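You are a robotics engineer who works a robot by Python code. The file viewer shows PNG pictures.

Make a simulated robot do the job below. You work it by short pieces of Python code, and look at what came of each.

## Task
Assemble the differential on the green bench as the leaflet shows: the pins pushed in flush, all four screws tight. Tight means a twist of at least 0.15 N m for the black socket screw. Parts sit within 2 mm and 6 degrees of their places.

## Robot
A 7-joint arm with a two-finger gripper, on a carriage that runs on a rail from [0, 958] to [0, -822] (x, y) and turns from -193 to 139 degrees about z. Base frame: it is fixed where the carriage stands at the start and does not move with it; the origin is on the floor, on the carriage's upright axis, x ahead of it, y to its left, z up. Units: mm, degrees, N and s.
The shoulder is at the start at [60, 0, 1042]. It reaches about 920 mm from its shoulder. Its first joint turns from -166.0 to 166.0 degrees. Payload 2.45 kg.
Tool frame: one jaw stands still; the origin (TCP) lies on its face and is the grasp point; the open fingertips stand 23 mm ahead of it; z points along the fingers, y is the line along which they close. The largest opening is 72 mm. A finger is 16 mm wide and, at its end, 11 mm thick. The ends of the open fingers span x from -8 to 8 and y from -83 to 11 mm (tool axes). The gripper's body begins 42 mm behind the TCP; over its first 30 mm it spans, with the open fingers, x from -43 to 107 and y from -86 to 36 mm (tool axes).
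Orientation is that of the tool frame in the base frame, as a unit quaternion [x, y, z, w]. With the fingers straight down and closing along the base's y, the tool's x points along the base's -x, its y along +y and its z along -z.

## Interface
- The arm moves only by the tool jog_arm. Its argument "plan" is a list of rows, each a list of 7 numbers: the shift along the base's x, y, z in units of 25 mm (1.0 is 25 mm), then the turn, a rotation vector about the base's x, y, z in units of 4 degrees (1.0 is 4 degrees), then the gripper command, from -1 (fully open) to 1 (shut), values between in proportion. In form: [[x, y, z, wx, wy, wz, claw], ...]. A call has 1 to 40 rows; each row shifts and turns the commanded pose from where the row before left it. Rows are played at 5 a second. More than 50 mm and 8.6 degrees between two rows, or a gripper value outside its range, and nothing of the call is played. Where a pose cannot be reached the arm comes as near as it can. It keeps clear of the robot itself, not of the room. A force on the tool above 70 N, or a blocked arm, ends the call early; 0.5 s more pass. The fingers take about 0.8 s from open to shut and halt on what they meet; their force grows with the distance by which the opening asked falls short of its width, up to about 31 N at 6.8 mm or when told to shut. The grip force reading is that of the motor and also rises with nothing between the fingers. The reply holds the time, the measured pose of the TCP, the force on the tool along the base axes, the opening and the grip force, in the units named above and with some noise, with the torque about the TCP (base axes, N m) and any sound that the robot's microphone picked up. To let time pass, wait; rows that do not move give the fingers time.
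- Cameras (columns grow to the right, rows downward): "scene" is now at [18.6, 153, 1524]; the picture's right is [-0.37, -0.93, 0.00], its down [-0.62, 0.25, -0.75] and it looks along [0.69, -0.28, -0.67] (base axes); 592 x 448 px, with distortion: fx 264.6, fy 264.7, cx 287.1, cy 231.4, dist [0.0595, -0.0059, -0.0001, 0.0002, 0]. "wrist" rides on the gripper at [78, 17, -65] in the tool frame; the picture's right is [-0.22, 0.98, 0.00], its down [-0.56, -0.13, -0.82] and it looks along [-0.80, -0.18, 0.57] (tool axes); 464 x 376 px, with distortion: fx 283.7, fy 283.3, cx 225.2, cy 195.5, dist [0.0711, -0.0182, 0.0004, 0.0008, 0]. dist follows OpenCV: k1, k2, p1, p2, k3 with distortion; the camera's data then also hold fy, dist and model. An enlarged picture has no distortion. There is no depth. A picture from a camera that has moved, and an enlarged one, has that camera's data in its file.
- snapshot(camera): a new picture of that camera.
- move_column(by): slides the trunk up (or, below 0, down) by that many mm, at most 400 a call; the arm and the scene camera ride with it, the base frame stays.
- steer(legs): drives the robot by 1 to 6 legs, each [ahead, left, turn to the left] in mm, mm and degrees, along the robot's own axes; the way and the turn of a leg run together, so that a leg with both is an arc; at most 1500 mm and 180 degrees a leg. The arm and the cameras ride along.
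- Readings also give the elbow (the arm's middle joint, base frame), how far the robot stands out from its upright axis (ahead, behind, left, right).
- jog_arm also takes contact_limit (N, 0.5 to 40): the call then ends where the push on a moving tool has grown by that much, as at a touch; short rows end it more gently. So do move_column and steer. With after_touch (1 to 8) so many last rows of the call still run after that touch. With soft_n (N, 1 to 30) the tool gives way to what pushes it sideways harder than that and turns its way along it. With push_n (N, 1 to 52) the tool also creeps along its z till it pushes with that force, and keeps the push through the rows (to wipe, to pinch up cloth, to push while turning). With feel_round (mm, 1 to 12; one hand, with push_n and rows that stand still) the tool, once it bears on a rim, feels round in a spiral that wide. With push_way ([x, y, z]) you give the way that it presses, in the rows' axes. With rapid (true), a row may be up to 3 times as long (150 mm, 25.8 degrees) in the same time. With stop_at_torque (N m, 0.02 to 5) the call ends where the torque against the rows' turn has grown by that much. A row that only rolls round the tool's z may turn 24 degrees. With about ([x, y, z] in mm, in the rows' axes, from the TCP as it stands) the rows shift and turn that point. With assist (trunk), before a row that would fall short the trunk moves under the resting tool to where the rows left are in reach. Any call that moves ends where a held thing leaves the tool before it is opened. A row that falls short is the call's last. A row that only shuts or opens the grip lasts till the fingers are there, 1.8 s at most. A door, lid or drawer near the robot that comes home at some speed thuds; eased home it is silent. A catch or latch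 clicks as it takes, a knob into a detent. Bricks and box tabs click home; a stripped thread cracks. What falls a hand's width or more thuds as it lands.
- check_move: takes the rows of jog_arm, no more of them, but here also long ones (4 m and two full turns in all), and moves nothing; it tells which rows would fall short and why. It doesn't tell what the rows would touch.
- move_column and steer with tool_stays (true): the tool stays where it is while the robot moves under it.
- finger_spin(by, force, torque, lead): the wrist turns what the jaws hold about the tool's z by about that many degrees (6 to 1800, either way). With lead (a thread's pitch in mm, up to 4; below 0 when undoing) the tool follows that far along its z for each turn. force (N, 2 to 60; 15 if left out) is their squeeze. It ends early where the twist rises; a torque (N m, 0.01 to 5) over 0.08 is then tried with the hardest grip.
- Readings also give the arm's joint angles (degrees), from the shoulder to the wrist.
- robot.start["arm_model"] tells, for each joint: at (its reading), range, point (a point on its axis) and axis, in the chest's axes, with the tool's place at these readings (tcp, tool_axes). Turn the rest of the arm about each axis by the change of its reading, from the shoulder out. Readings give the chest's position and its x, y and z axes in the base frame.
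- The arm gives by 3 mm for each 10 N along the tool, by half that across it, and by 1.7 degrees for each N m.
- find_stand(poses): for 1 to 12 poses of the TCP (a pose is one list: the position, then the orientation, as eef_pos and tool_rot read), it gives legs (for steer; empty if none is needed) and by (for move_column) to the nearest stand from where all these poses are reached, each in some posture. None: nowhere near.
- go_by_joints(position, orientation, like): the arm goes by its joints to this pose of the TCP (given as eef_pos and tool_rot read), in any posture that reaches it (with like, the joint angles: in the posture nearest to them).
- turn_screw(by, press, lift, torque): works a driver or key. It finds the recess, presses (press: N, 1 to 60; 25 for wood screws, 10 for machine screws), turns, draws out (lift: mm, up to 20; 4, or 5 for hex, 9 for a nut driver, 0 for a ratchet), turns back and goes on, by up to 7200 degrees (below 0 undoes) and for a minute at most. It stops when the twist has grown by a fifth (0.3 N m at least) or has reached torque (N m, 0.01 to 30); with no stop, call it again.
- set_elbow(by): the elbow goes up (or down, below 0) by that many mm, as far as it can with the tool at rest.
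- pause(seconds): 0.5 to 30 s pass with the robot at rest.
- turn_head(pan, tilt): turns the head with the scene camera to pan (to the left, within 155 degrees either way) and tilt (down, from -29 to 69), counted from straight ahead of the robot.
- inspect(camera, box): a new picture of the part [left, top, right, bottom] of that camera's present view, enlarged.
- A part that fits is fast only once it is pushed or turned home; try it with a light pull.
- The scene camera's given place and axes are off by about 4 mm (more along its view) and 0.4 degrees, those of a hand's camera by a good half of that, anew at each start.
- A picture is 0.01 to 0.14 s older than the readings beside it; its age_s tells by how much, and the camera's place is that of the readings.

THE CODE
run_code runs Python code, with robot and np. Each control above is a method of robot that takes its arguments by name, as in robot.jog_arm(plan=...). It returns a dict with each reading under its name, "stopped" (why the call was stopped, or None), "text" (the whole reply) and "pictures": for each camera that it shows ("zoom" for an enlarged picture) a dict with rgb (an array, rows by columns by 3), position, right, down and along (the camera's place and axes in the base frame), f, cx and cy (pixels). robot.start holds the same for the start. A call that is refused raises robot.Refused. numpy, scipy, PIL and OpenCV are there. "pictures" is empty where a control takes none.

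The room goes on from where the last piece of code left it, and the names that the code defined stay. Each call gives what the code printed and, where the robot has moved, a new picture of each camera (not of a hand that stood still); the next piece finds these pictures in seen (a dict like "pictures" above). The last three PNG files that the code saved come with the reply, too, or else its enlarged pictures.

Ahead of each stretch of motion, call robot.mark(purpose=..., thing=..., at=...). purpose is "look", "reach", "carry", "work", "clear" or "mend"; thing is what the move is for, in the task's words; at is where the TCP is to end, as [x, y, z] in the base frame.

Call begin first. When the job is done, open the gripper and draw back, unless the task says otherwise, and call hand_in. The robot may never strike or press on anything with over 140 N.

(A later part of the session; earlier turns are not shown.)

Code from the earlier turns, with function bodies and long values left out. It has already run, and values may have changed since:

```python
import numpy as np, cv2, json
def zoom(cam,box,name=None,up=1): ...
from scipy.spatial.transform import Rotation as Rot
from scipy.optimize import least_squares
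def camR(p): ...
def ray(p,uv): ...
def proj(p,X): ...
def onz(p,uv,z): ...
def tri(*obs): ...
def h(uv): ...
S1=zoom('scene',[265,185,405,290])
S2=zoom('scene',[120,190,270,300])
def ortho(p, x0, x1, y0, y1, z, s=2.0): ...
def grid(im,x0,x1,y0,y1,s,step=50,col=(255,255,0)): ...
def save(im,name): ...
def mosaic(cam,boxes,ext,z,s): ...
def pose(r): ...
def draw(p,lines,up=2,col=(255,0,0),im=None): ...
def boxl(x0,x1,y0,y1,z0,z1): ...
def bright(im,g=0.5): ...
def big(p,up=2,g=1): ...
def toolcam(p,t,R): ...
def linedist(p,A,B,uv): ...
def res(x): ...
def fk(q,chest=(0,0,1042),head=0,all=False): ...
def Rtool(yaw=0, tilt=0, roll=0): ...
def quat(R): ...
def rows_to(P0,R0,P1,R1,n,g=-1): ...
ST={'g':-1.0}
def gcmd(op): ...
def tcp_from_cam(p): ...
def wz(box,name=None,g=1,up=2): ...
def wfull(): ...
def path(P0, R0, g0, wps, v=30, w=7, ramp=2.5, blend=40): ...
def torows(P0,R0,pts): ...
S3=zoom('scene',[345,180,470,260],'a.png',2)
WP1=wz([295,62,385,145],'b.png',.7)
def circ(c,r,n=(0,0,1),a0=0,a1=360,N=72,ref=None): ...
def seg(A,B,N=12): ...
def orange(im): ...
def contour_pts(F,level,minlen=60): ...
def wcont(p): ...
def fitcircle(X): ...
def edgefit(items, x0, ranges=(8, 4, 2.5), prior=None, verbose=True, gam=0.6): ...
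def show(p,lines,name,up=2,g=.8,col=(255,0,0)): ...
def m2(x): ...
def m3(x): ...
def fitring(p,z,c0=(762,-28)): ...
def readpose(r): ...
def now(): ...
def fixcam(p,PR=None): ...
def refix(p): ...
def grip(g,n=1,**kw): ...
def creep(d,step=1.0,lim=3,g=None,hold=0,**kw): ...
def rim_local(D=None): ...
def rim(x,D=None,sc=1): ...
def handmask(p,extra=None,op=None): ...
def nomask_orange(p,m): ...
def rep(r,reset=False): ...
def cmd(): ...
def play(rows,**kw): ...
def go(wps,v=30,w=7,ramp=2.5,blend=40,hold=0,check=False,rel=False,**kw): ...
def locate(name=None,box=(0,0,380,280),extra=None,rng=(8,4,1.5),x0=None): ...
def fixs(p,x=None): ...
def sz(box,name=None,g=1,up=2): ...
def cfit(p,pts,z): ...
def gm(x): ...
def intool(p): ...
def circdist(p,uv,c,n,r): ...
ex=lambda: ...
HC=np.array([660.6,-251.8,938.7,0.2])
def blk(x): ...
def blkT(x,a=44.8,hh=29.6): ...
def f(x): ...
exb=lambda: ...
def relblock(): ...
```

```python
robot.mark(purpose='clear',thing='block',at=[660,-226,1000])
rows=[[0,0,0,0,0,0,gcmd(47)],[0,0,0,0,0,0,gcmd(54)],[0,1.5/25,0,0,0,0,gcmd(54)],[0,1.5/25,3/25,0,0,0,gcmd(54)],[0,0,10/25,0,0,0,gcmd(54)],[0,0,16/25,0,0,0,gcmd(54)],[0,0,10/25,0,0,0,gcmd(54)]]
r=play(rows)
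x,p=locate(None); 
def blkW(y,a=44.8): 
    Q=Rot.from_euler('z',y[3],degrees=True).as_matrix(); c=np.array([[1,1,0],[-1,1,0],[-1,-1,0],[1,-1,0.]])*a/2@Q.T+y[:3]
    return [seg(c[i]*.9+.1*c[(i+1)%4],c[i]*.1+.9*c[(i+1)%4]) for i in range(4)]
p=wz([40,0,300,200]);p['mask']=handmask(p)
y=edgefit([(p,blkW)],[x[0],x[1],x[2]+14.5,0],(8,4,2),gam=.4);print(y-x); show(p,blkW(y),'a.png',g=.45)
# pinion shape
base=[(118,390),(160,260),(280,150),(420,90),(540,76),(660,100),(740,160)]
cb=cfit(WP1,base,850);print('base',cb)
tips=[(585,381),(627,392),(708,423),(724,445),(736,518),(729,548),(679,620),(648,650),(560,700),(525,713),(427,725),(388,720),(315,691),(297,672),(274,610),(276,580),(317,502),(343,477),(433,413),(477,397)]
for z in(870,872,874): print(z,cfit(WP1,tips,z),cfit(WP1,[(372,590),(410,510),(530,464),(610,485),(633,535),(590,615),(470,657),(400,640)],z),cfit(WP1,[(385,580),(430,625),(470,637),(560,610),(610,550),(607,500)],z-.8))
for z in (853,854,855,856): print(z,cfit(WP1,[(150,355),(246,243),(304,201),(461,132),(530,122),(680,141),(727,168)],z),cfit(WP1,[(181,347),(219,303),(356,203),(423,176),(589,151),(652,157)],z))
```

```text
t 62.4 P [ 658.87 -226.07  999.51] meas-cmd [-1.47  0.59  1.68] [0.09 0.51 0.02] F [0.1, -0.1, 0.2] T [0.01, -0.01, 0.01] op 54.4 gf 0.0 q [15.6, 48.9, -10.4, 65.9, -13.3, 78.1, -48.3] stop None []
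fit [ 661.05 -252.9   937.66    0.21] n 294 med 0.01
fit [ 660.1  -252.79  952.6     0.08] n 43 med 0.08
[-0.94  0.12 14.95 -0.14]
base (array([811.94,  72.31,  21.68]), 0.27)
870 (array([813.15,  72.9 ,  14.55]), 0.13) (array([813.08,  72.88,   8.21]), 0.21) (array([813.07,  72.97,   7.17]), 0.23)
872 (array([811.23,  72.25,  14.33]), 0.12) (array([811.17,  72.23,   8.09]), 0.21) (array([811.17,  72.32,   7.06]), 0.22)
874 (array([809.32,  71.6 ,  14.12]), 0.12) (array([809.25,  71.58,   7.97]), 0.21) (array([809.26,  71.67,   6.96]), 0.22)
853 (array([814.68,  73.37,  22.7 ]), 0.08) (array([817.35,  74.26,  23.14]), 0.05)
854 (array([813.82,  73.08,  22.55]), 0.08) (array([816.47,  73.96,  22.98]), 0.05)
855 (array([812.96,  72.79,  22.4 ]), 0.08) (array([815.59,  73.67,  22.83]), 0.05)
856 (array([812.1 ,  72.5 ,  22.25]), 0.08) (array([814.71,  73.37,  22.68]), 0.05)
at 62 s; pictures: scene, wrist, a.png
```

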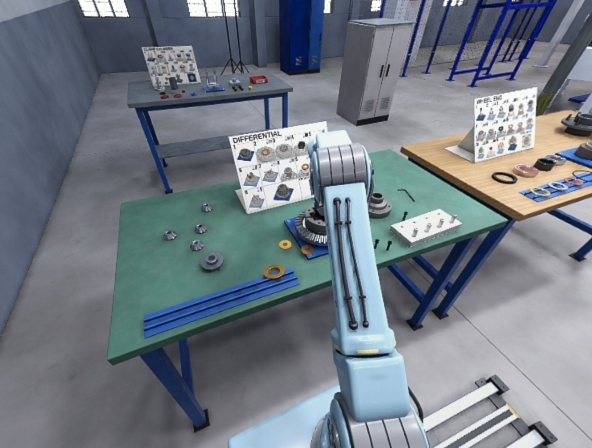

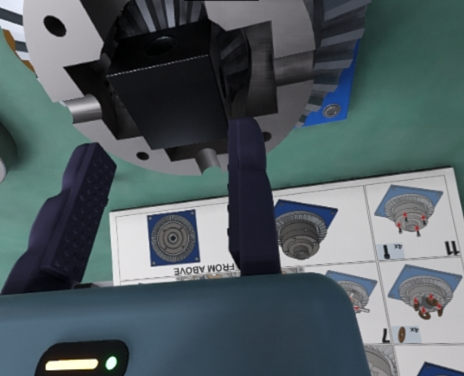

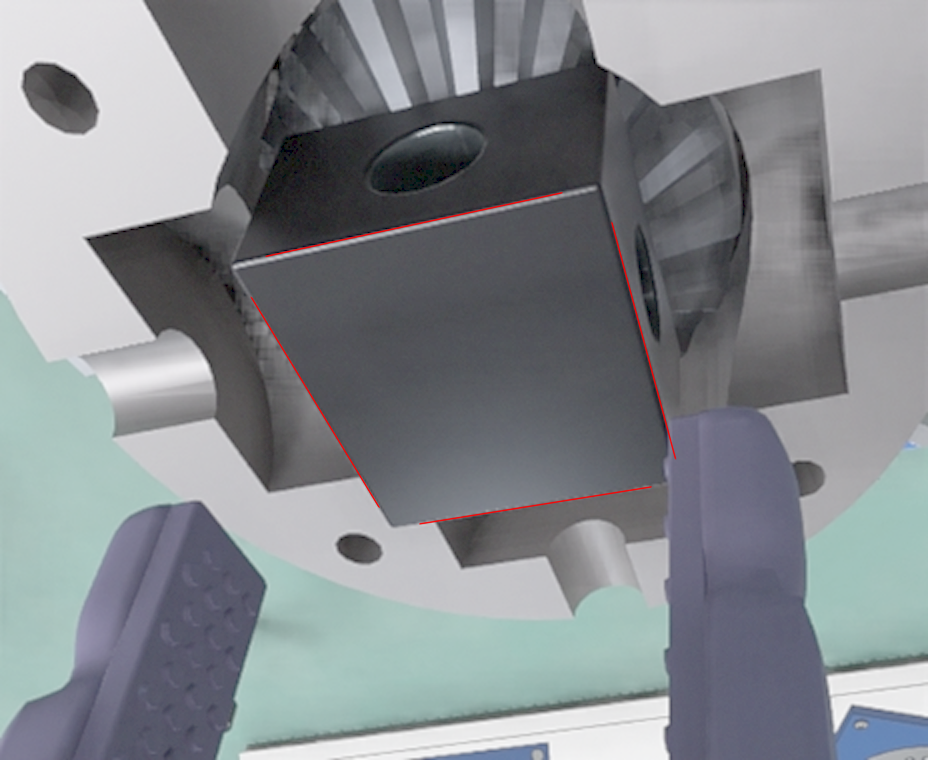

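```python
S2f=fixs(S2); PIN={k:onz(S2f,h(uv),871.8) for k,uv in dict(D=(671,131),A=(834,290),C=(376,349),B=(589,431)).items()}; print(PIN)
def ik(P,R,q0,chest=(0,0,1042),j3=None):
    q0=np.array(q0,float); j3=q0[2] if j3 is None else j3
    def f(q):
        p,r=fk(q,chest); return np.r_[p-P,200*Rot.from_matrix(r@R.T).as_rotvec(),0.02*(q[2]-j3),0.001*(q-q0)]
    o=least_squares(f,q0,bounds=([-400,-84,-147,9,-400,-400,-600],[400,118,147,147,400,400,600])) ; return o.x,np.linalg.norm(o.fun[:6])
def track(wps,q0,P0,R0,chest=(0,0,1042),every=4):
    pts=path(P0,R0,0,[(a[0],a[1],0) for a in wps],30,7); q=np.array(q0,float); Q=[]
    for P,R,g in pts: q,e=ik(P,R,q,chest); Q.append(np.r_[q,e])
    Q=np.array(Q); print(len(Q),'rows; max step',abs(np.diff(Q[:,:7],axis=0)).max(0).round(0),'err',Q[:,7].max().round(1)); print(Q[list(range(0,len(Q),every))+[-1]].round(0)); return Q[-1,:7]
def pickpose(c,yaw,th,zc=850.0,u=0.0,gap=24.5):
    # lowest pad corner (tool x=-8,z=23) at height zc on the part's centre line (u: short of it), fixed jaw gap from the centre
    R=Rtool(yaw,th); back=-R[:,2].copy(); back[2]=0; back/=np.linalg.norm(back)
    return np.r_[c[:2],zc]+u*back+R[:,1]*gap-R@np.array([-8,0,23.]),R
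q=ST['r']['joint angles'];P,R=cmd()
Pa,Ra=pickpose(PIN['A'],-180,55)
q1=track([((690,-150,1040),Rtool(-60,10)),((720,0,990),Rtool(-140,35)),(Pa+[-20,0,45],Ra),(Pa,Ra)],q,P,R)
for yaw in (-180,-90,0,90):
    Rp=Rtool(yaw,-35); d=Rot.from_euler('z',yaw,degrees=True).apply([1,0,0]); Pp=HC[:3]+38*d+[0,0,5]+22*Rp[:,1]-23*Rp[:,2]
    print(yaw,ik(Pp,Rp,[15,50,-10,65,-10,70,-48-yaw]))
```

```text
{'D': array([970.31, 124.51, 871.8 ]), 'A': array([813.22,  74.61, 871.8 ]), 'C': array([851.92, 277.41, 871.8 ]), 'B': array([759.89, 194.87, 871.8 ])}
32 rows; max step [ 2.  3.  0.  3. 26.  7. 19.] err 0.0
[[ 15.  49. -10.  66. -13.  78. -47.   0.]
 [ 13.  51. -10.  60. -16.  89. -24.   0.]
 [ 12.  52. -10.  53. -17.  99.   0.   0.]
 [ 10.  51. -10.  58.  -4.  93.  27.   0.]
 [  7.  48. -10.  70.  15.  75.  52.   0.]
 [  2.  45. -10.  81.  35.  54.  74.   0.]
 [ -4.  46. -10.  90.  75.  27.  74.   0.]
 [-11.  54. -11.  90. 163.  20.  14.   0.]
 [-11.  60. -11.  84. 173.  21.   8.   0.]]
-180 (array([ 20.71,  78.97, -12.21,  12.84, -93.08, 179.75,  62.86]), np.float64(1.8219453345507537))
-90 (array([ 10.42,  54.3 , -10.13,  67.95, -49.15,  61.65,  76.55]), np.float64(3.3788383962560256e-05))
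0 (array([ 17.54,  44.29,  -9.84,  89.85,  51.5 ,  26.85, -79.6 ]), np.float64(0.00011695930459465644))
90 (array([  25.31,   57.63,   -9.92,   60.59,    5.56,  102.64, -165.21]), np.float64(2.567298878195928e-05))
at 62 s; pictures: none, as the robot has not moved
```

```python
def wrap(a): return (np.array(a)+180)%360-180
def iks(P,R,chest=(0,0,1042),j3=-10):
    wc=P-181.6*R[:,2]-np.array(chest)-[60,0,0]; best=None
    for j5,j7 in((0,0),(90,0),(-90,0),(0,150),(0,-150),(150,0),(-150,0)):
        q,e=ik(P,R,[-np.degrees(np.arctan2(wc[1],wc[0])),50,j3,65,j5,60,j7],chest,j3)
        if e<.5:
            q[4:]=wrap(q[4:])
            if q[5]<0: q[4]+=180;q[5]*=-1;q[6]+=180;q[4:]=wrap(q[4:])
            return q.round(0)
    return None
def placepose(yaw,tilt=-35):
    Rp=Rtool(yaw,tilt); d=Rot.from_euler('z',yaw,degrees=True).apply([1,0,0]); return HC[:3]+38*d+[0,0,5]+22*Rp[:,1]-23*Rp[:,2],Rp
for cy in (125,0,-120,-250):
    print('carriage',cy)
    for yaw in (-180,-90,0,90): print('  pocket',yaw,iks(*placepose(yaw),chest=(0,cy,1042)))
for k in 'ABC':
    for yaw in (-90,-120,-150,-180,150,120,90):
        print(k,yaw,[iks(*pickpose(PIN[k],yaw,55),chest=(0,cy,1042)) for cy in(0,-120)])
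for dz in (0,-90): print('D',iks(*pickpose(PIN['D'],180,58),chest=(0,100,1042+dz)),iks(*pickpose(PIN['D'],180,56),chest=(0,100,1042+dz)))
```

```text
carriage 125
  pocket -180 None
  pocket -90 [ 22.  62. -10.  51. -45.  64.  61.]
  pocket 0 [ 29.  52. -10.  73.  40.  40. -80.]
  pocket 90 None
carriage 0
  pocket -180 None
  pocket -90 [ 10.  54. -10.  68. -49.  62.  77.]
  pocket 0 [ 18.  44. -10.  90.  51.  27. -80.]
  pocket 90 [  25.   58.  -10.   61.    5.  103. -165.]
carriage -120
  pocket -180 [  9.  64. -10.  47. -47. 130. 117.]
  pocket -90 [ -1.  51. -10.  75. -51.  65.  86.]
  pocket 0 [  5.  40. -10.  99.  59.  16. -73.]
  pocket 90 [  15.   50.  -10.   77.   16.   87. -157.]
carriage -250
  pocket -180 [ -2.  60. -10.  55. -38. 125. 130.]
  pocket -90 [-13.  52. -10.  74. -51.  74.  92.]
  pocket 0 [ -9.  39.  -9. 101.  37.   7. -36.]
  pocket 90 [   2.   46.  -10.   86.   26.   76. -148.]
A -90 [None, None]
A -120 [array([  3.,  75., -10.,  47.,  58.,  69.,  53.]), array([ -7.,  74., -10.,  49.,  64.,  59.,  59.])]
A -150 [array([ -3.,  64., -10.,  75., 100.,  38.,  45.]), array([-14.,  65., -10.,  73., 111.,  29.,  47.])]
A -180 [array([ -10.,   60.,   -9.,   84., -174.,   21.,   15.]), array([ -21.,   63.,   -9.,   78., -140.,   18.,  -13.])]
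A 150 [array([ -18.,   63.,  -10.,   78., -102.,   32.,  -58.]), array([-28.,  67., -10.,  66., -84.,  42., -75.])]
A 120 [array([-22.,  72., -10.,  55., -74.,  67., -85.]), array([ -28.,   85.,  -10.,   25.,  -73.,   89., -104.])]
A 90 [None, None]
B -90 [array([ -5.,  84., -10.,  27.,  39.,  94.,  45.]), None]
B -120 [array([ -9.,  66., -10.,  70.,  75.,  57.,  43.]), array([-19.,  68., -10.,  63.,  80.,  48.,  53.])]
B -150 [array([-15.,  59., -10.,  88., 125.,  35.,  29.]), array([-26.,  62., -10.,  79., 137.,  24.,  31.])]
B -180 [array([ -24.,   58.,  -10.,   91., -146.,   27.,   -1.]), array([ -34.,   62.,  -10.,   79., -111.,   23.,  -31.])]
B 150 [array([-31.,  61., -10.,  81., -96.,  42., -60.]), array([-39.,  69., -10.,  62., -79.,  53., -80.])]
B 120 [array([-33.,  72., -10.,  56., -73.,  76., -84.]), None]
B 90 [None, None]
C -90 [None, None]
C -120 [None, None]
C -150 [array([-19.,  73., -10.,  53.,  89.,  20.,  80.]), array([-26.,  84., -10.,  26.,  31.,  20., 146.])]
C -180 [array([-26.,  71., -10.,  56., -77.,  15., -75.]), array([ -32.,   90.,  -10.,   12.,  -24.,   41., -113.])]
C 150 [array([ -30.,   82.,  -10.,   30.,  -66.,   58., -106.]), None]
C 120 [None, None]
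C 90 [None, None]
D None None
D None None
at 62 s; pictures: none, as the robot has not moved
```

```python
Sl=fixs(zoom('scene',[222,115,345,215])); save(big(Sl,2),'a.png')
S3f=fixs(S3)
SCR={k:onz(S3f,h(uv),850) for k,uv in dict(s1=(291,728),s2=(409,743),s4=(560,458)).items()}; SCR['s3']=onz(fixs(S1),h((607,149)),850); print(SCR)
print('holder',onz(S3f,h([(432,555),(618,717),(1083,535)]),850))
for z in (870,873,876): print(z,onz(S3f,h([(450,503),(640,667),(1110,486),(905,343)]),z).round(1).tolist())
print('key',onz(S3f,h([(508,162),(578,160),(665,268)]),853))
for z in (875,880): print('cover',onz(S3f,h([(162,260),(272,361),(428,318)]),z))
print('leaf',onz(fixs(S2),h((999,199)),850),onz(fixs(S1),h((606,58)),850))
sp=fixs(robot.start['pictures']['scene'])
for x in (950,980,1010):
    v=ray(sp,(229,136)); v2=ray(sp,(327,121)); print([sp['position']+u*(x-sp['position'][0])/u[0] for u in(v,v2)])
```

```text
{'s1': array([ 512.36, -386.1 ,  850.  ]), 's2': array([ 489.88, -420.82,  850.  ]), 's4': array([ 598.72, -579.98,  850.  ]), 's3': array([ 810.  , -402.28,  850.  ])}
holder [[ 570.04 -493.88  850.  ]
 [ 471.76 -499.48  850.  ]
 [ 482.47 -737.4   850.  ]]
870 [[575.7, -500.6, 870.0], [475.4, -505.1, 870.0], [486.2, -744.3, 870.0], [587.1, -741.4, 870.0]]
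873 [[573.1, -497.7, 873.0], [473.3, -502.1, 873.0], [484.1, -740.2, 873.0], [584.5, -737.3, 873.0]]
876 [[570.6, -494.7, 876.0], [471.2, -499.1, 876.0], [481.9, -736.1, 876.0], [581.9, -733.2, 876.0]]
key [[ 779.64 -700.86  853.  ]
 [ 768.53 -732.14  853.  ]
 [ 684.45 -708.73  853.  ]]
cover [[ 749.64 -485.27  875.  ]
 [ 672.11 -486.22  875.  ]
 [ 671.88 -564.07  875.  ]]
cover [[ 743.99 -480.38  880.  ]
 [ 667.05 -481.32  880.  ]
 [ 666.83 -558.58  880.  ]]
leaf [878.71 -21.77 850.  ] [ 883.26 -444.02  850.  ]
[array([ 950.  ,   -9.44, 1147.63]), array([ 950.  , -399.54, 1145.79])]
[array([ 980.  ,  -14.53, 1135.53]), array([ 980.  , -417.17, 1133.63])]
[array([1010.  ,  -19.63, 1123.43]), array([1010.  , -434.79, 1121.48])]
at 62 s; pictures: a.png
```

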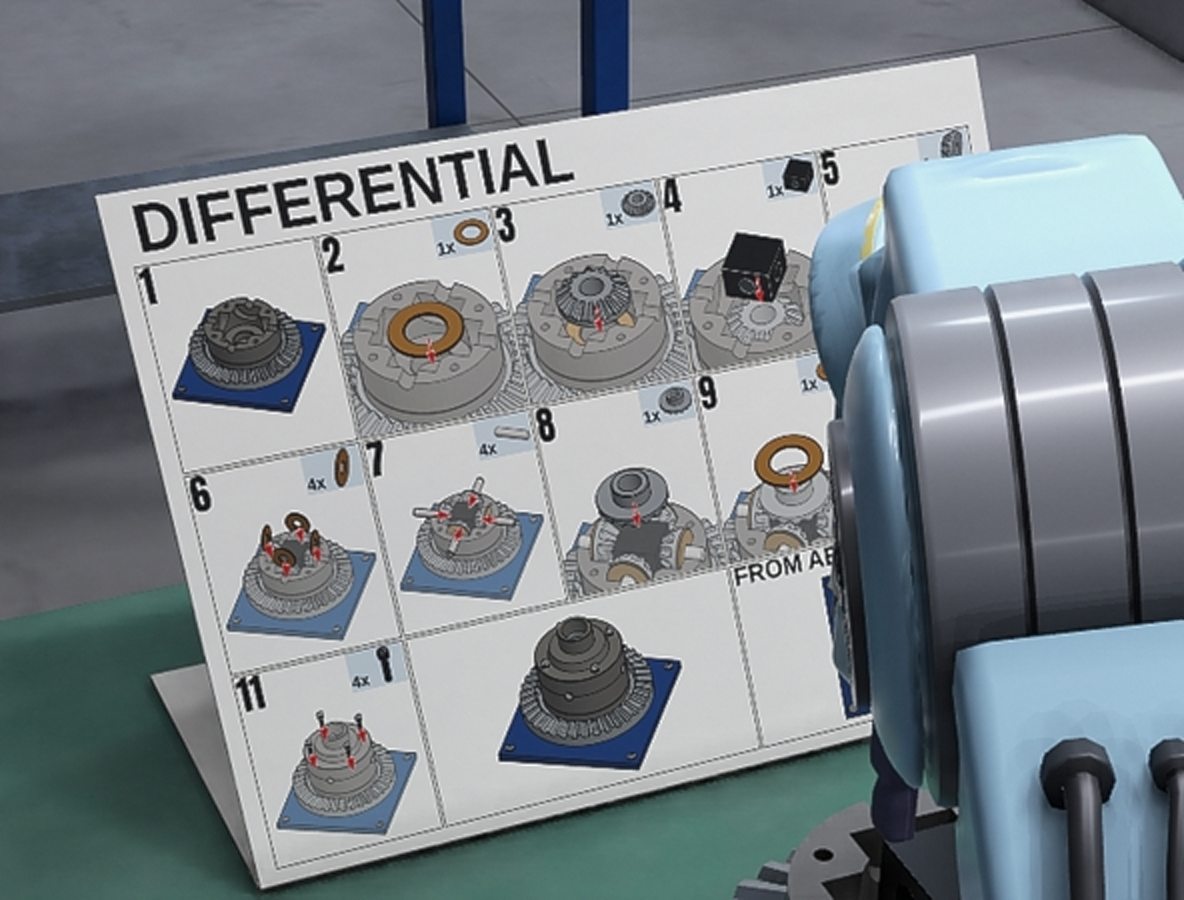

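```python
def sd_cyl(X,c,r,z1):
    a=np.linalg.norm(X[:,:2]-np.array(c[:2]),axis=1)-r; b=X[:,2]-z1
    return np.where((a>0)|(b>0),np.hypot(np.maximum(a,0),np.maximum(b,0)),np.maximum(a,b))
def sd_box(X,lo,hi):
    q=np.maximum(np.array(lo)-X,X-np.array(hi)); return np.linalg.norm(np.maximum(q,0),axis=1)+np.minimum(q.max(1),0)
def sd_leaf(X):
    e=np.array([135,0,271.]);L=np.linalg.norm(e);e/=L;n=np.array([-e[2],0,e[0]]);Y=X-[880,0,850]
    return sd_box(np.c_[Y@e,Y[:,1],Y@n],[0,-446,-60],[L,-20,0])
OBS={'bench':lambda X:sd_box(X,[445,-900,800],[1150,460,850]),'plate':lambda X:sd_box(X,[550,-363,850],[772,-141,862]),
'ring':lambda X:sd_cyl(X,HC,104,898),'case':lambda X:sd_cyl(X,HC,66,938.7),'block':lambda X:sd_box(X,HC[:3]-[22.5,22.5,15],HC[:3]+[22.5,22.5,15]),
'cover':lambda X:np.minimum(np.minimum(sd_cyl(X,(709,-523),66,878),sd_cyl(X,(709,-523),45,896)),sd_cyl(X,(709,-523),27,922)),'leaf':sd_leaf,
'holder':lambda X:np.minimum(sd_box(X,[471,-737,850],[583,-494,876]),sd_box(X,[490,-715,850],[520,-515,912])),'gear2':lambda X:np.minimum(sd_cyl(X,(657,157),36,867),sd_cyl(X,(657,157),19,881)),
'rack':lambda X:sd_box(X,[468,-78,850],[543,365,862]),'bigwasher':lambda X:sd_cyl(X,(545,-20),36,868)}
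for k,c in SCR.items(): OBS[k]=lambda X,c=c:sd_cyl(X,c,7,894)
for k,c in PIN.items(): OBS['pin'+k]=lambda X,c=c:sd_cyl(X,c,22.5,872)
def boxpts(x0,x1,y0,y1,z0,z1,s=8):
    g=np.array(np.meshgrid(*[np.linspace(a,b,max(2,int((b-a)/s)+1)) for a,b in((x0,x1),(y0,y1),(z0,z1))],indexing='ij')).reshape(3,-1).T
    return g[(np.isclose(g,[x0,y0,z0])|np.isclose(g,[x1,y1,z1])).any(1)]
BODY=np.vstack([boxpts(-24,24,-86,36,-75,-42),boxpts(-43,-24,-40,25,-88,-42),boxpts(66,107,-5,42,-100,-52),boxpts(24,70,5,30,-100,-80)]+[circ([0,0,z],41,N=25) for z in(-75,-90,-110)])
def clearance(P,R,op,q=None,chest=None,held=None,skip=()):
    F=np.vstack([boxpts(-8,8,0,12.7,-42,23,5),boxpts(-8,8,-op-12.7,-op,-42,23,5)])@R.T+P; B=BODY@R.T+P
    sets={'finger':(F,0),'body':(B,0),'wrist':(np.array([P-130*R[:,2],P-181.6*R[:,2]]),np.array([50,66]))}
    if q is not None:
        pts=fk(q,chest,all=True)[2]; sets['arm']=(seg(pts[5],pts[3],8),62)
    if held is not None: sets['held']=(held@R.T+P,0)
    out={}
    for s,(X,r) in sets.items():
        d={k:(fn(X)-r).min() for k,fn in OBS.items() if k not in skip}; k=min(d,key=d.get); out[s]=(k,round(float(d[k]),1))
    return out
def chest():
    r=ST['r']; c=np.array(r['chest position']); return np.array([0,c[1],c[2]+0.6])
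def jway(P0,R0,q0,P1,R1,q1,n=12,lift=0,ch=None):
    ch=chest() if ch is None else ch; q0=np.array(q0,float); q1,e=ik(P1,R1,q1,ch,q0[2]); q0,_=ik(P0,R0,q0,ch,q0[2]); assert e<1,e
    out=[]
    for s in np.linspace(0,1,n+1)[1:]:
        P,R=fk(q0+(q1-q0)*s,ch); out.append((P+[0,0,lift*np.sin(np.pi*s)],R))
    out[-1]=(np.array(P1,float),R1); return out
def audit(wps,held=None,skip=(),v=30,w=7,blend=40,ch=None,start=None):
    P0,R0,q=start if start is not None else (*cmd(),ST['r']['joint angles']); ch=chest() if ch is None else ch
    W=[];g=ST['g'];R=R0
    for a in wps:
        R=a[1] if len(a)>1 and a[1] is not None else R; g=a[2] if len(a)>2 and a[2] is not None else g; W.append((a[0],R,g))
    pts=path(P0,R0,ST['g'],W,v,w,2.5,blend); q=np.array(q,float); Q=[]; best={}
    for i,(P,R,g) in enumerate(pts):
        q,e=ik(P,R,q,ch); Q.append(np.r_[q,e])
        for s,(k,d) in clearance(P,R,(1-g)*36,q,ch,held,skip).items():
            if s not in best or d<best[s][1]: best[s]=(k,d,i)
    Q=np.array(Q); print(len(Q),'rows; maxstep',abs(np.diff(Q[:,:7],axis=0)).max(0).round(0),'ikerr',Q[:,7].max().round(1),'minJ6',abs(Q[:,5]).min().round(0),'end',Q[-1,:7].round(0),'\n',best)
    if start is None and len(pts)<=40: print(robot.check_move(plan=torows(P0,R0,pts))['text'])
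    return Q[-1,:7]
PIN['A']=np.array([811.8,72.5,871.8])
Pa,Ra=pickpose(PIN['A'],-150,55,851.5); hov=Pa-20*Ra[:,2]+[0,0,22]
P,R=cmd(); wp=jway(P,R,ST['r']['joint angles'],hov-15*Ra[:,2]+[0,0,25],Ra,[-3,64,-10,75,100,38,45],lift=25)+[(hov,Ra,gcmd(52))]
audit(wp,w=8); print(clearance(Pa,Ra,52,skip=('pinA',)))
```

```text
24 rows; maxstep [1. 2. 0. 1. 6. 2. 5.] ikerr 0.0 minJ6 39.0 end [ -2.  58. -10.  80.  98.  39.  45.] 
 {'finger': ('block', 3.8, 3), 'body': ('bench', 43.6, 23), 'wrist': ('bench', 79.3, 23), 'arm': ('ring', 93.8, 23)}
every row is in reach
{'finger': ('bench', 1.5), 'body': ('bench', 10.1), 'wrist': ('bench', 45.8)}
at 62 s; pictures: scene, wrist
```

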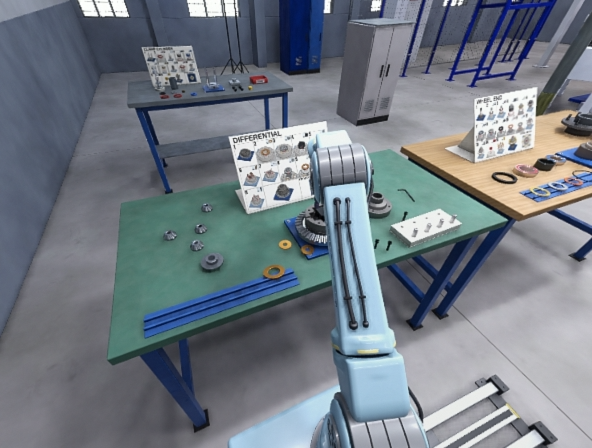

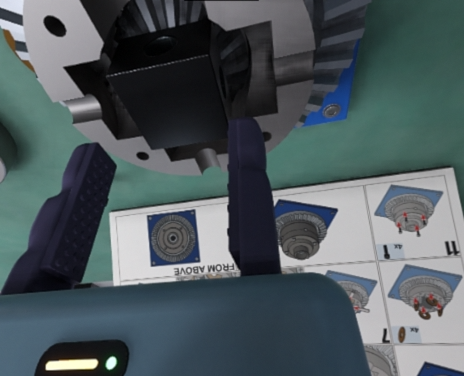

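```python
P,R=cmd(); up=P+[0,15,28]
wp=[(up,R)]+jway(up,R,ST['r']['joint angles'],hov-15*Ra[:,2]+[0,0,25],Ra,[-3,64,-10,75,100,38,45],lift=40)+[(hov,Ra,gcmd(52))]
audit(wp,w=8)
robot.mark(purpose='reach',thing='first pinion',at=Pa.round().tolist())
r=go(wp,w=8,hold=1)
PA1=wz([60,0,300,195],'a.png',.7)
```

```text
25 rows; maxstep [1. 2. 0. 1. 6. 3. 6.] ikerr 0.0 minJ6 39.0 end [ -2.  58. -10.  80.  98.  39.  45.] 
 {'finger': ('pinA', 15.9, 24), 'body': ('bench', 43.6, 24), 'wrist': ('bench', 79.3, 24), 'arm': ('ring', 93.8, 24)}
every row is in reach
t 68.0 P [796.59  36.85 905.24] meas-cmd [-1.16  1.11  0.66] [ 0.35 -0.26 -0.04] F [0.5, -0.2, 0.2] T [0.01, -0.01, 0.04] op 52.4 gf 0.1 q [1.1, 58.0, -4.4, 80.4, 98.2, 35.8, 43.6] stop None []
at 68 s; pictures: scene, wrist, a.png
```

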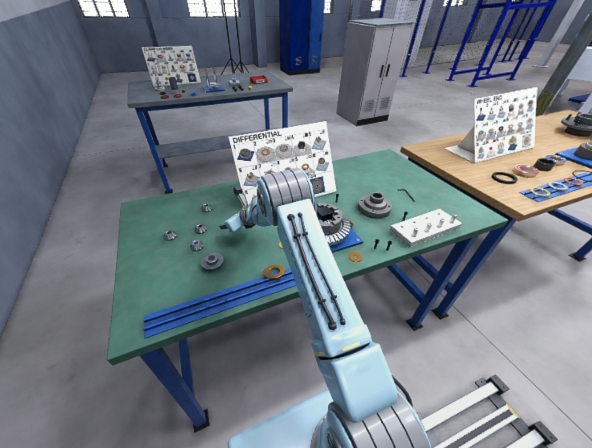

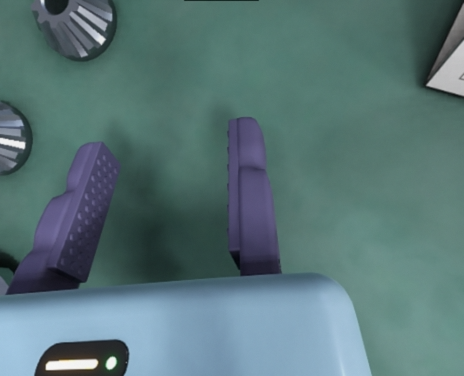

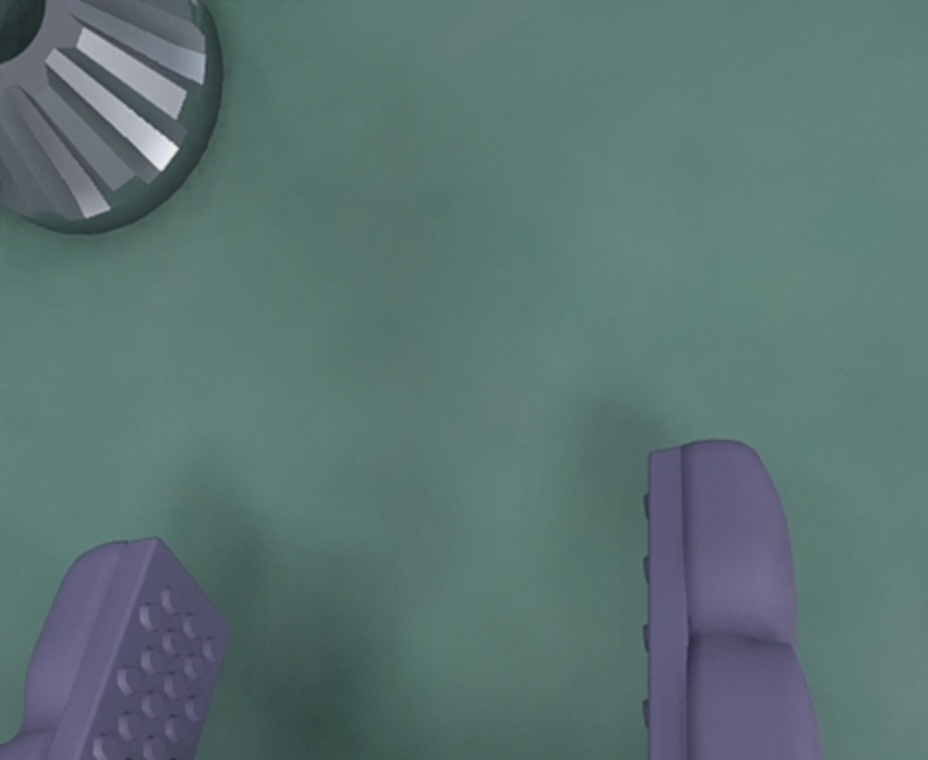

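```python
w=seen['wrist']; print(w['position'],w['along'],w['age_s']); wf=wfull(); print(wf['position'],wf['along'])
print(onz(w,(55,3),872),onz(w,(-15,135),860),onz(w,(427,86),850)); print(proj(w,PIN['A']),proj(w,PIN['B']),proj(w,PIN['C']))
save(big(wf,2,.7),'a.png'); p=sz([190,185,290,260],'b.png',.7)
```

```text
[ 797.2   16.5 1006.2] [-0.08  0.17 -0.98] 0.041
[ 798.     19.79 1005.92] [-0.08  0.17 -0.98]
[843.72 159.75 872.  ] [762.79 188.69 860.  ] [871.49 -27.22 850.  ]
[183.13 122.43] [-47.95 131.36] [-112.3   -73.38]
at 68 s; pictures: a.png, b.png
```

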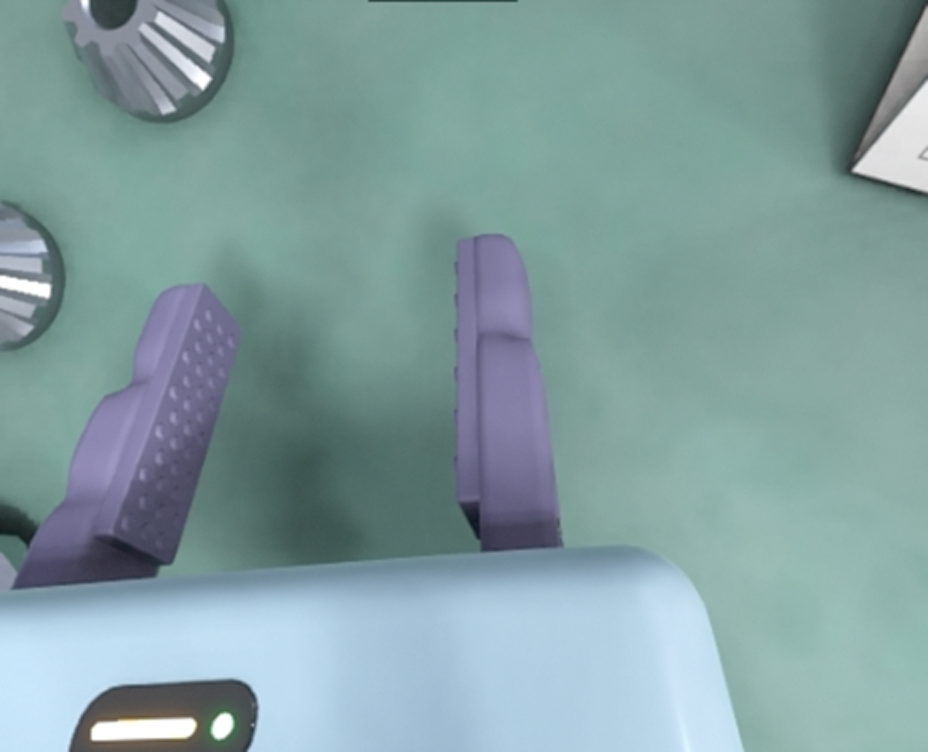

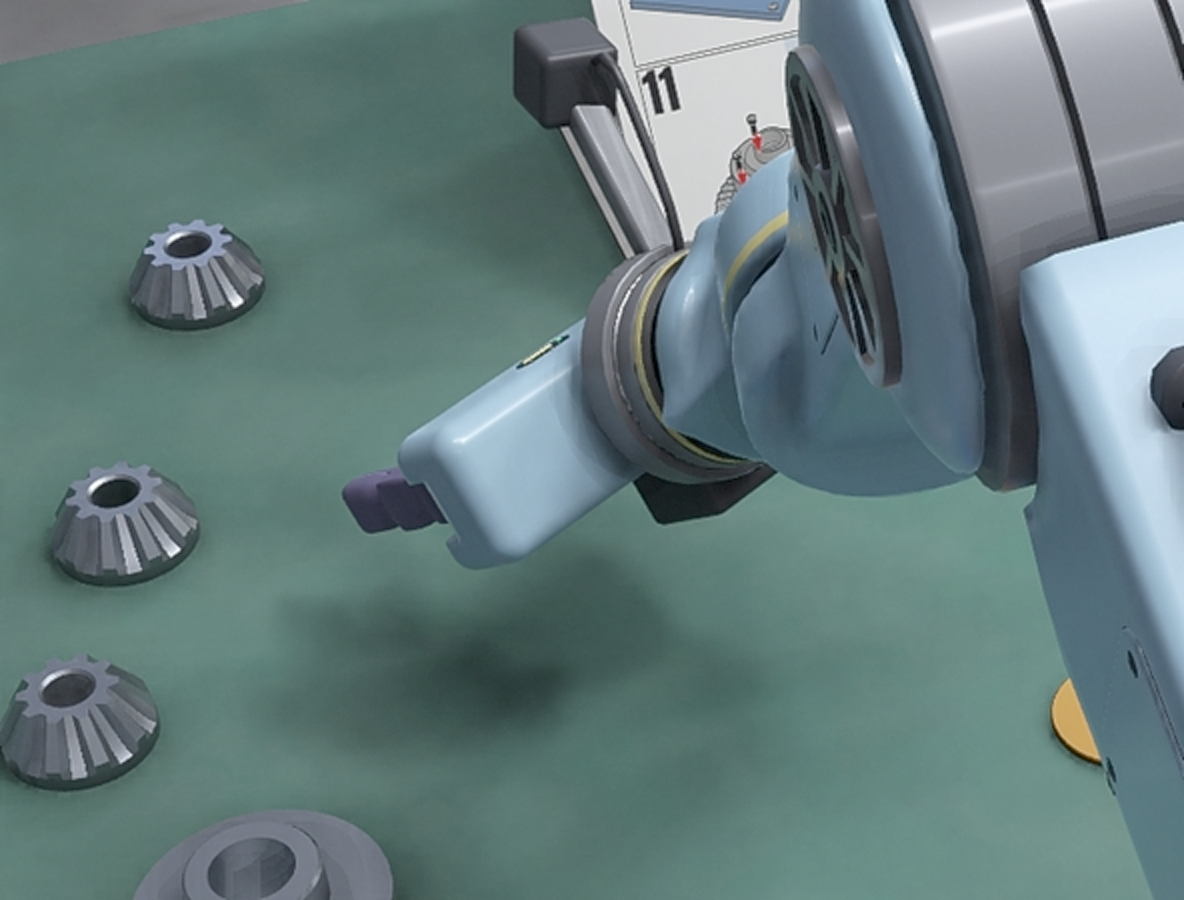

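```python
def bore_from(p,c0,z=871.8,rng=(10,5,2)):
    return edgefit([(p,lambda x:[circ([x[0],x[1],z],8.1,N=30)])],c0[:2],rng,verbose=False)
print(onz(p,h((115,490)),871.8),onz(p,h((188,246)),871.8),onz(p,h((69,686)),871.8),onz(p,h((253,868)),880))
q=sz([120,190,270,300],'a.png',.8); print(onz(q,h((376,349)),871.8))
a=wz([20,0,130,80],'b.png',.7); b=wz([0,90,70,185],'c.png',.7)
```

```text
[846.25 168.14 871.8 ] [969.64 124.79 871.8 ] [760.46 194.3  871.8 ] [658.09 156.91 880.  ]
[851.54 277.35 871.8 ]
at 68 s; pictures: a.png, b.png, c.png
```

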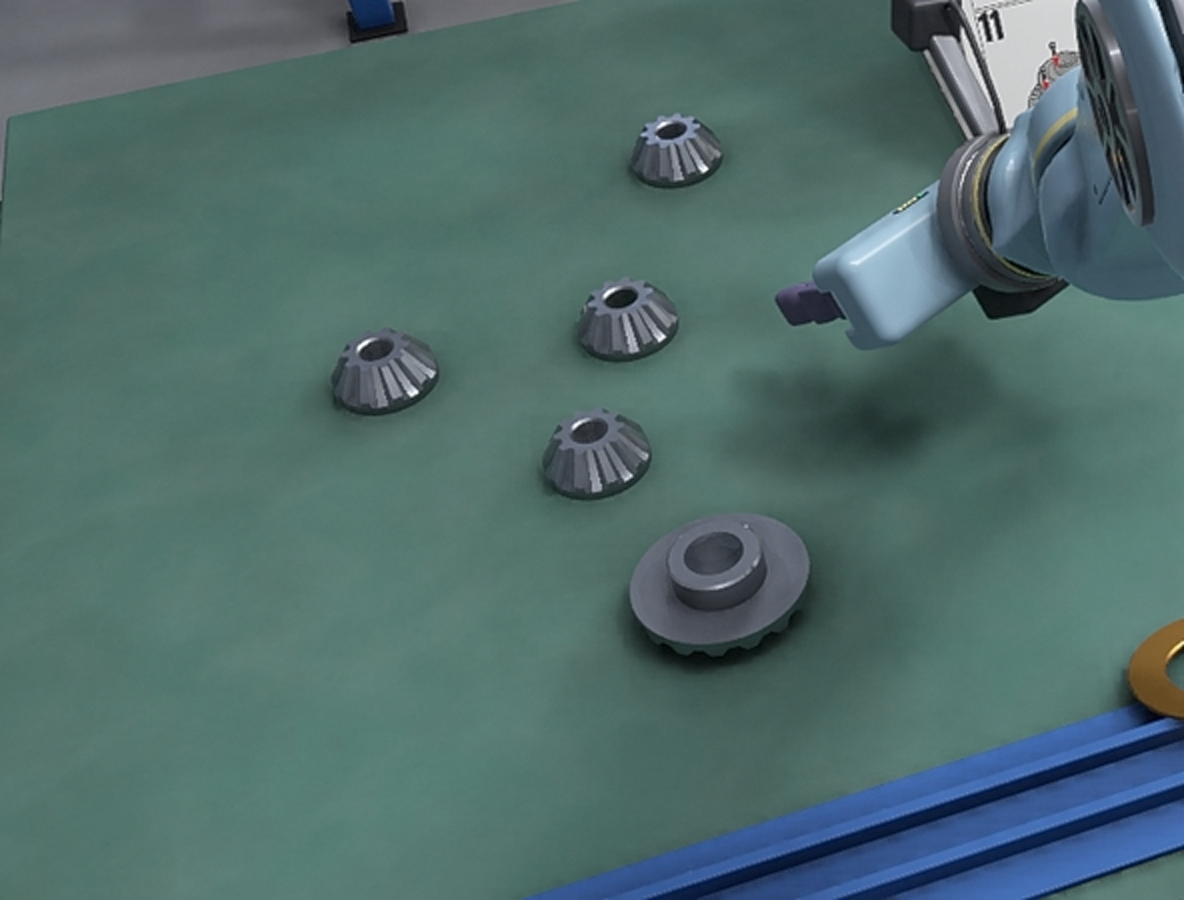

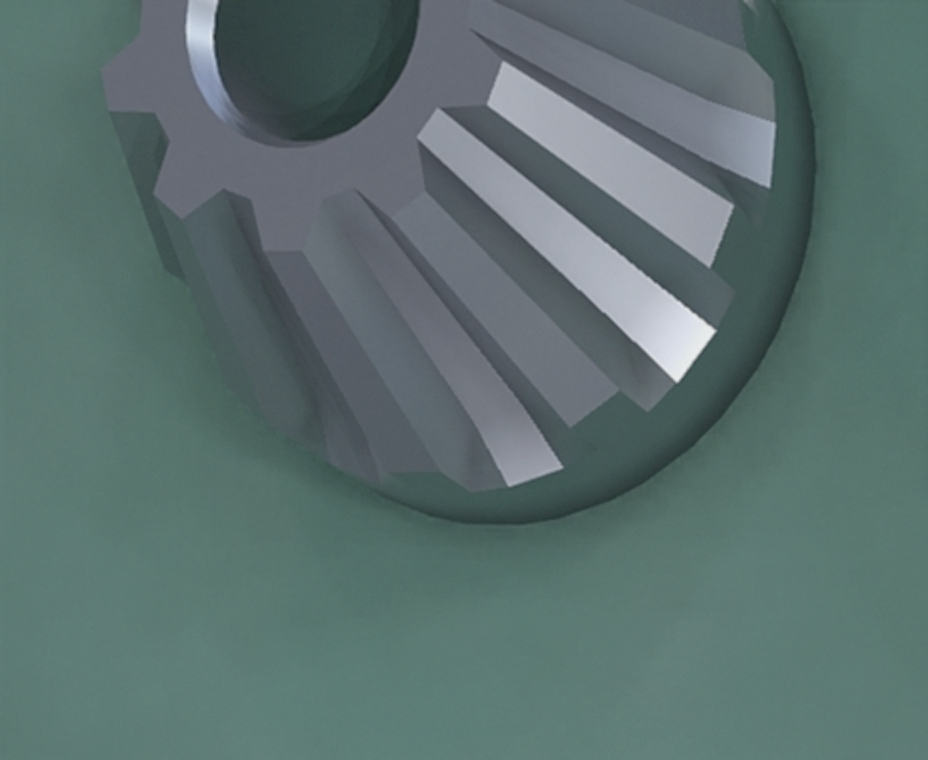

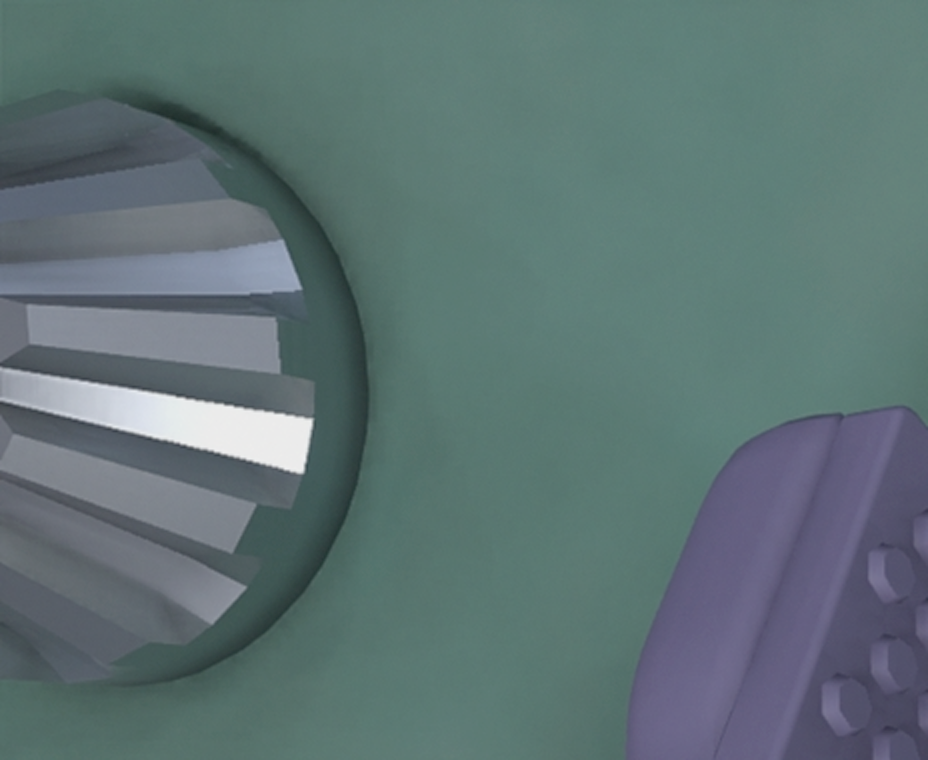

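```python
print(cfit(a,[(385,495),(440,520),(520,524),(620,495),(720,420),(790,300),(816,180),(800,70)],850.3),cfit(b,[(200,135),(300,205),(355,300),(369,400),(345,530),(270,630),(150,682)],850.3))
PIN['A']=np.array([845,165.5,871.8]); OBS['pinA']=lambda X:sd_cyl(X,PIN['A'],22.5,872)
for k in 'ABC':
    for yaw in (-105,-120,-135,-150,-165,165,150,135,120,105):
        Pp,Rp=pickpose(PIN[k],yaw,55,851.5); c=clearance(Pp,Rp,52,skip=('pin'+k,'bench'))
        print(k,yaw,c['finger'],c['body'],iks(Pp,Rp))
```

```text
(array([846.43, 165.41,  22.26]), 0.08) (array([762.04, 191.18,  22.01]), 0.12)
A -105 ('pinB', 27.1) ('pinB', 45.8) None
A -120 ('pinB', 25.7) ('pinB', 28.1) [ -3.  83. -10.  27.  53.  66.  70.]
A -135 ('pinB', 18.9) ('pinB', 8.5) [ -7.  73. -10.  52.  74.  45.  66.]
A -150 ('pinB', 13.4) ('pinB', 3.7) [-10.  68. -10.  64.  97.  29.  60.]
A -165 ('pinB', 14.1) ('pinB', 3.7) [-14.  66. -10.  70. 134.  16.  42.]
A 165 ('pinB', 25.9) ('pinB', -6.6) [-21.  67. -10.  67. -87.  23. -54.]
A 150 ('pinB', 21.5) ('pinB', -7.4) [-24.  70. -10.  59. -80.  40. -82.]
A 135 ('pinB', 16.8) ('pinB', -11.9) [-25.  76. -10.  44. -72.  61. -94.]
A 120 ('pinB', 14.3) ('pinB', -11.6) None
A 105 ('pinB', 18.0) ('pinB', 3.7) None
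B -105 ('gear2', 22.4) ('gear2', 8.7) [ -7.  72. -10.  54.  56.  73.  44.]
B -120 ('gear2', 20.9) ('gear2', -0.6) [ -9.  66. -10.  70.  75.  57.  43.]
B -135 ('gear2', 24.0) ('gear2', -0.3) [-12.  61. -10.  81.  97.  45.  39.]
B -150 ('gear2', 29.2) ('gear2', -5.1) [-15.  59. -10.  88. 125.  35.  29.]
B -165 ('gear2', 30.8) ('gear2', -5.1) [-20.  57. -10.  91. 159.  28.  12.]
B 165 ('gear2', 22.4) ('gear2', -6.9) [ -28.   59.  -10.   88. -122.   31.  -40.]
B 150 ('gear2', 23.4) ('gear2', -1.1) [-31.  61. -10.  81. -96.  42. -60.]
B 135 ('gear2', 28.7) ('gear2', 10.8) [-33.  65. -10.  71. -80.  57. -73.]
B 120 ('gear2', 34.9) ('gear2', 29.8) [-33.  71. -10.  56. -73.  76. -84.]
B 105 ('pinA', 31.2) ('pinC', 26.9) [-31.  82. -10.  30. -75. 104. -99.]
C -105 ('pinA', 38.1) ('pinA', -0.8) None
C -120 ('pinA', 31.2) ('pinA', -3.0) None
C -135 ('pinA', 30.7) ('pinA', 2.4) [-15.  78. -10.  40.  69.  38.  83.]
C -150 ('pinA', 37.8) ('pinB', 4.7) [-19.  72. -10.  53.  89.  20.  81.]
C -165 ('pinB', 41.1) ('pinB', 0.3) [ -20.   70.   -5.   57. -173.    3.    1.]
C 165 ('pinB', 48.4) ('pinB', 21.2) [-29.  74. -10.  49. -72.  34. -94.]
C 150 ('pinA', 52.7) ('pinB', 39.1) [ -30.   82.  -10.   30.  -66.   58. -106.]
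C 135 ('pinA', 57.7) ('pinB', 58.0) None
C 120 ('pinB', 62.8) ('pinB', 75.6) None
C 105 ('pinB', 64.2) ('pinB', 91.7) None
at 68 s; pictures: none, as the robot has not moved
```

```python
PIN['A']=np.array([846.4,165.4,871.8])
Pa,Ra=pickpose(PIN['A'],-132,55,851.5); hov=Pa-12*Ra[:,2]+[0,0,18]
wp=[(hov-15*Ra[:,2]+[0,0,8],Ra),(hov,Ra)]
audit(wp,v=25,blend=20); print(clearance(Pa,Ra,52,skip=('pinA','bench')))
robot.mark(purpose='reach',thing='first pinion',at=Pa.round().tolist())
r=go(wp,v=25,blend=20,hold=1)
PA1=wz([100,50,270,190],'a.png',.7)
```

```text
8 rows; maxstep [1. 3. 0. 6. 7. 3. 5.] ikerr 0.0 minJ6 36.0 end [-4. 70. -4. 52. 65. 47. 67.] 
 {'finger': ('pinA', 5.9, 7), 'body': ('pinB', 35.0, 7), 'wrist': ('bench', 70.7, 7), 'arm': ('bench', 88.3, 7)}
every row is in reach
{'finger': ('pinB', 21.6), 'body': ('pinB', 12.8), 'wrist': ('pinB', 86.8)}
t 70.0 P [848.55 131.4  897.25] meas-cmd [0.07 0.36 1.4 ] [ 0.06  0.07 -0.11] F [0.1, 0.2, -0.2] T [0.03, -0.03, -0.01] op 52.4 gf 0.0 q [-4.7, 70.4, -7.3, 52.3, 67.7, 48.1, 66.4] stop None []
at 70 s; pictures: scene, wrist, a.png
```

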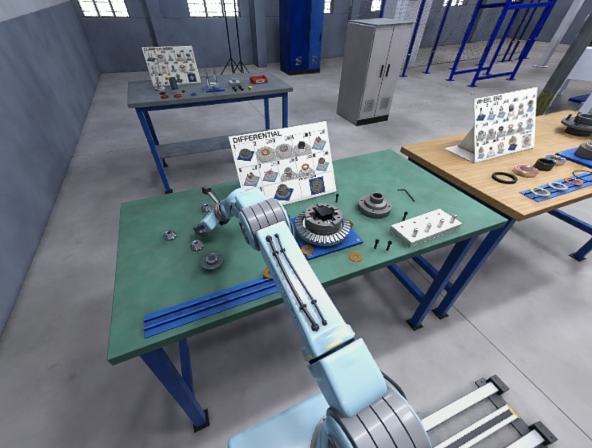

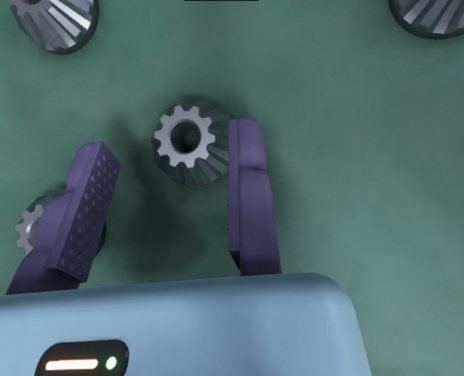

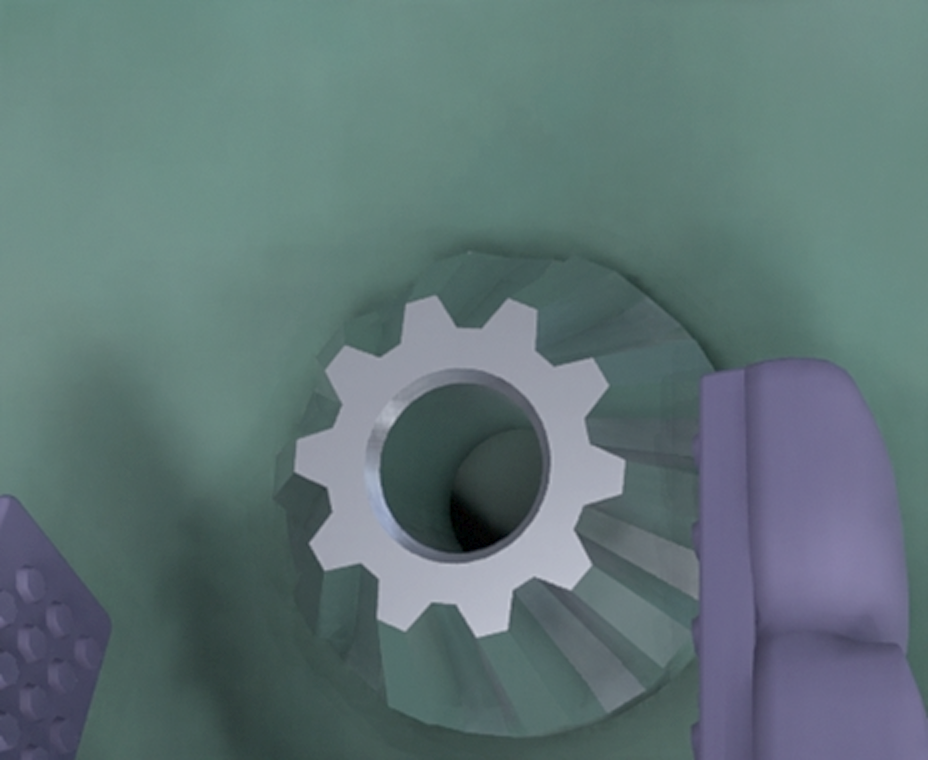

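```python
PS=[14.35,11.4,5.8,13.0,8.1]
def pintop_local(S=None):
    rt,rr,at,ar,rc=S if S is not None else PS; L=[]
    pt=lambda r,a:np.array([r*np.cos(np.radians(a)),r*np.sin(np.radians(a)),0])
    for k in range(10):
        a=36*k; V=[pt(rr,a-ar),pt(rt,a-at),pt(rt,a+at),pt(rr,a+ar),pt(rr,a+36-ar)]
        L+=[seg(V[i]*.75+V[i+1]*.25,V[i]*.25+V[i+1]*.75,2) for i in range(4)]
    return L+[circ([0,0,0],rc,N=30)]
def pintop(x,S=None):
    Q=Rot.from_euler('z',x[3],degrees=True).as_matrix(); return [l@Q.T+x[:3] for l in pintop_local(S)]
def bright_blob(p,c0,z):
    pass
c0=onz(PA1,h((458,466)),871.8); t0=onz(PA1,h((625,478)),871.8); ph=np.degrees(np.arctan2(*(t0-c0)[1::-1]))
x=edgefit([(PA1,lambda x:pintop([x[0],x[1],871.8,x[2]],x[3:]))],[c0[0],c0[1],ph]+PS,(5,3,1.5))
show(PA1,pintop([x[0],x[1],871.8,x[2]],x[3:])+[circ([x[0],x[1],850],7.1),circ([x[0],x[1],852],22.2)],'a.png',g=.7)
c1=onz(WP1,h((503,560)),872); t1=onz(WP1,h((732,533)),872); ph1=np.degrees(np.arctan2(*(t1-c1)[1::-1]))
x1=edgefit([(WP1,lambda x:pintop([x[0],x[1],872,x[2]],x[3:]))],[c1[0],c1[1],ph1]+list(x[3:]),(5,3,1.5))
```

```text
fit [847.24 165.24 -54.7   14.55  11.62   5.46  12.76   8.19] n 110 med 0.02
fit [811.19  72.18  88.48  14.37  11.47   5.5   12.66   8.13] n 108 med 0.03
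at 70 s; pictures: a.png
```

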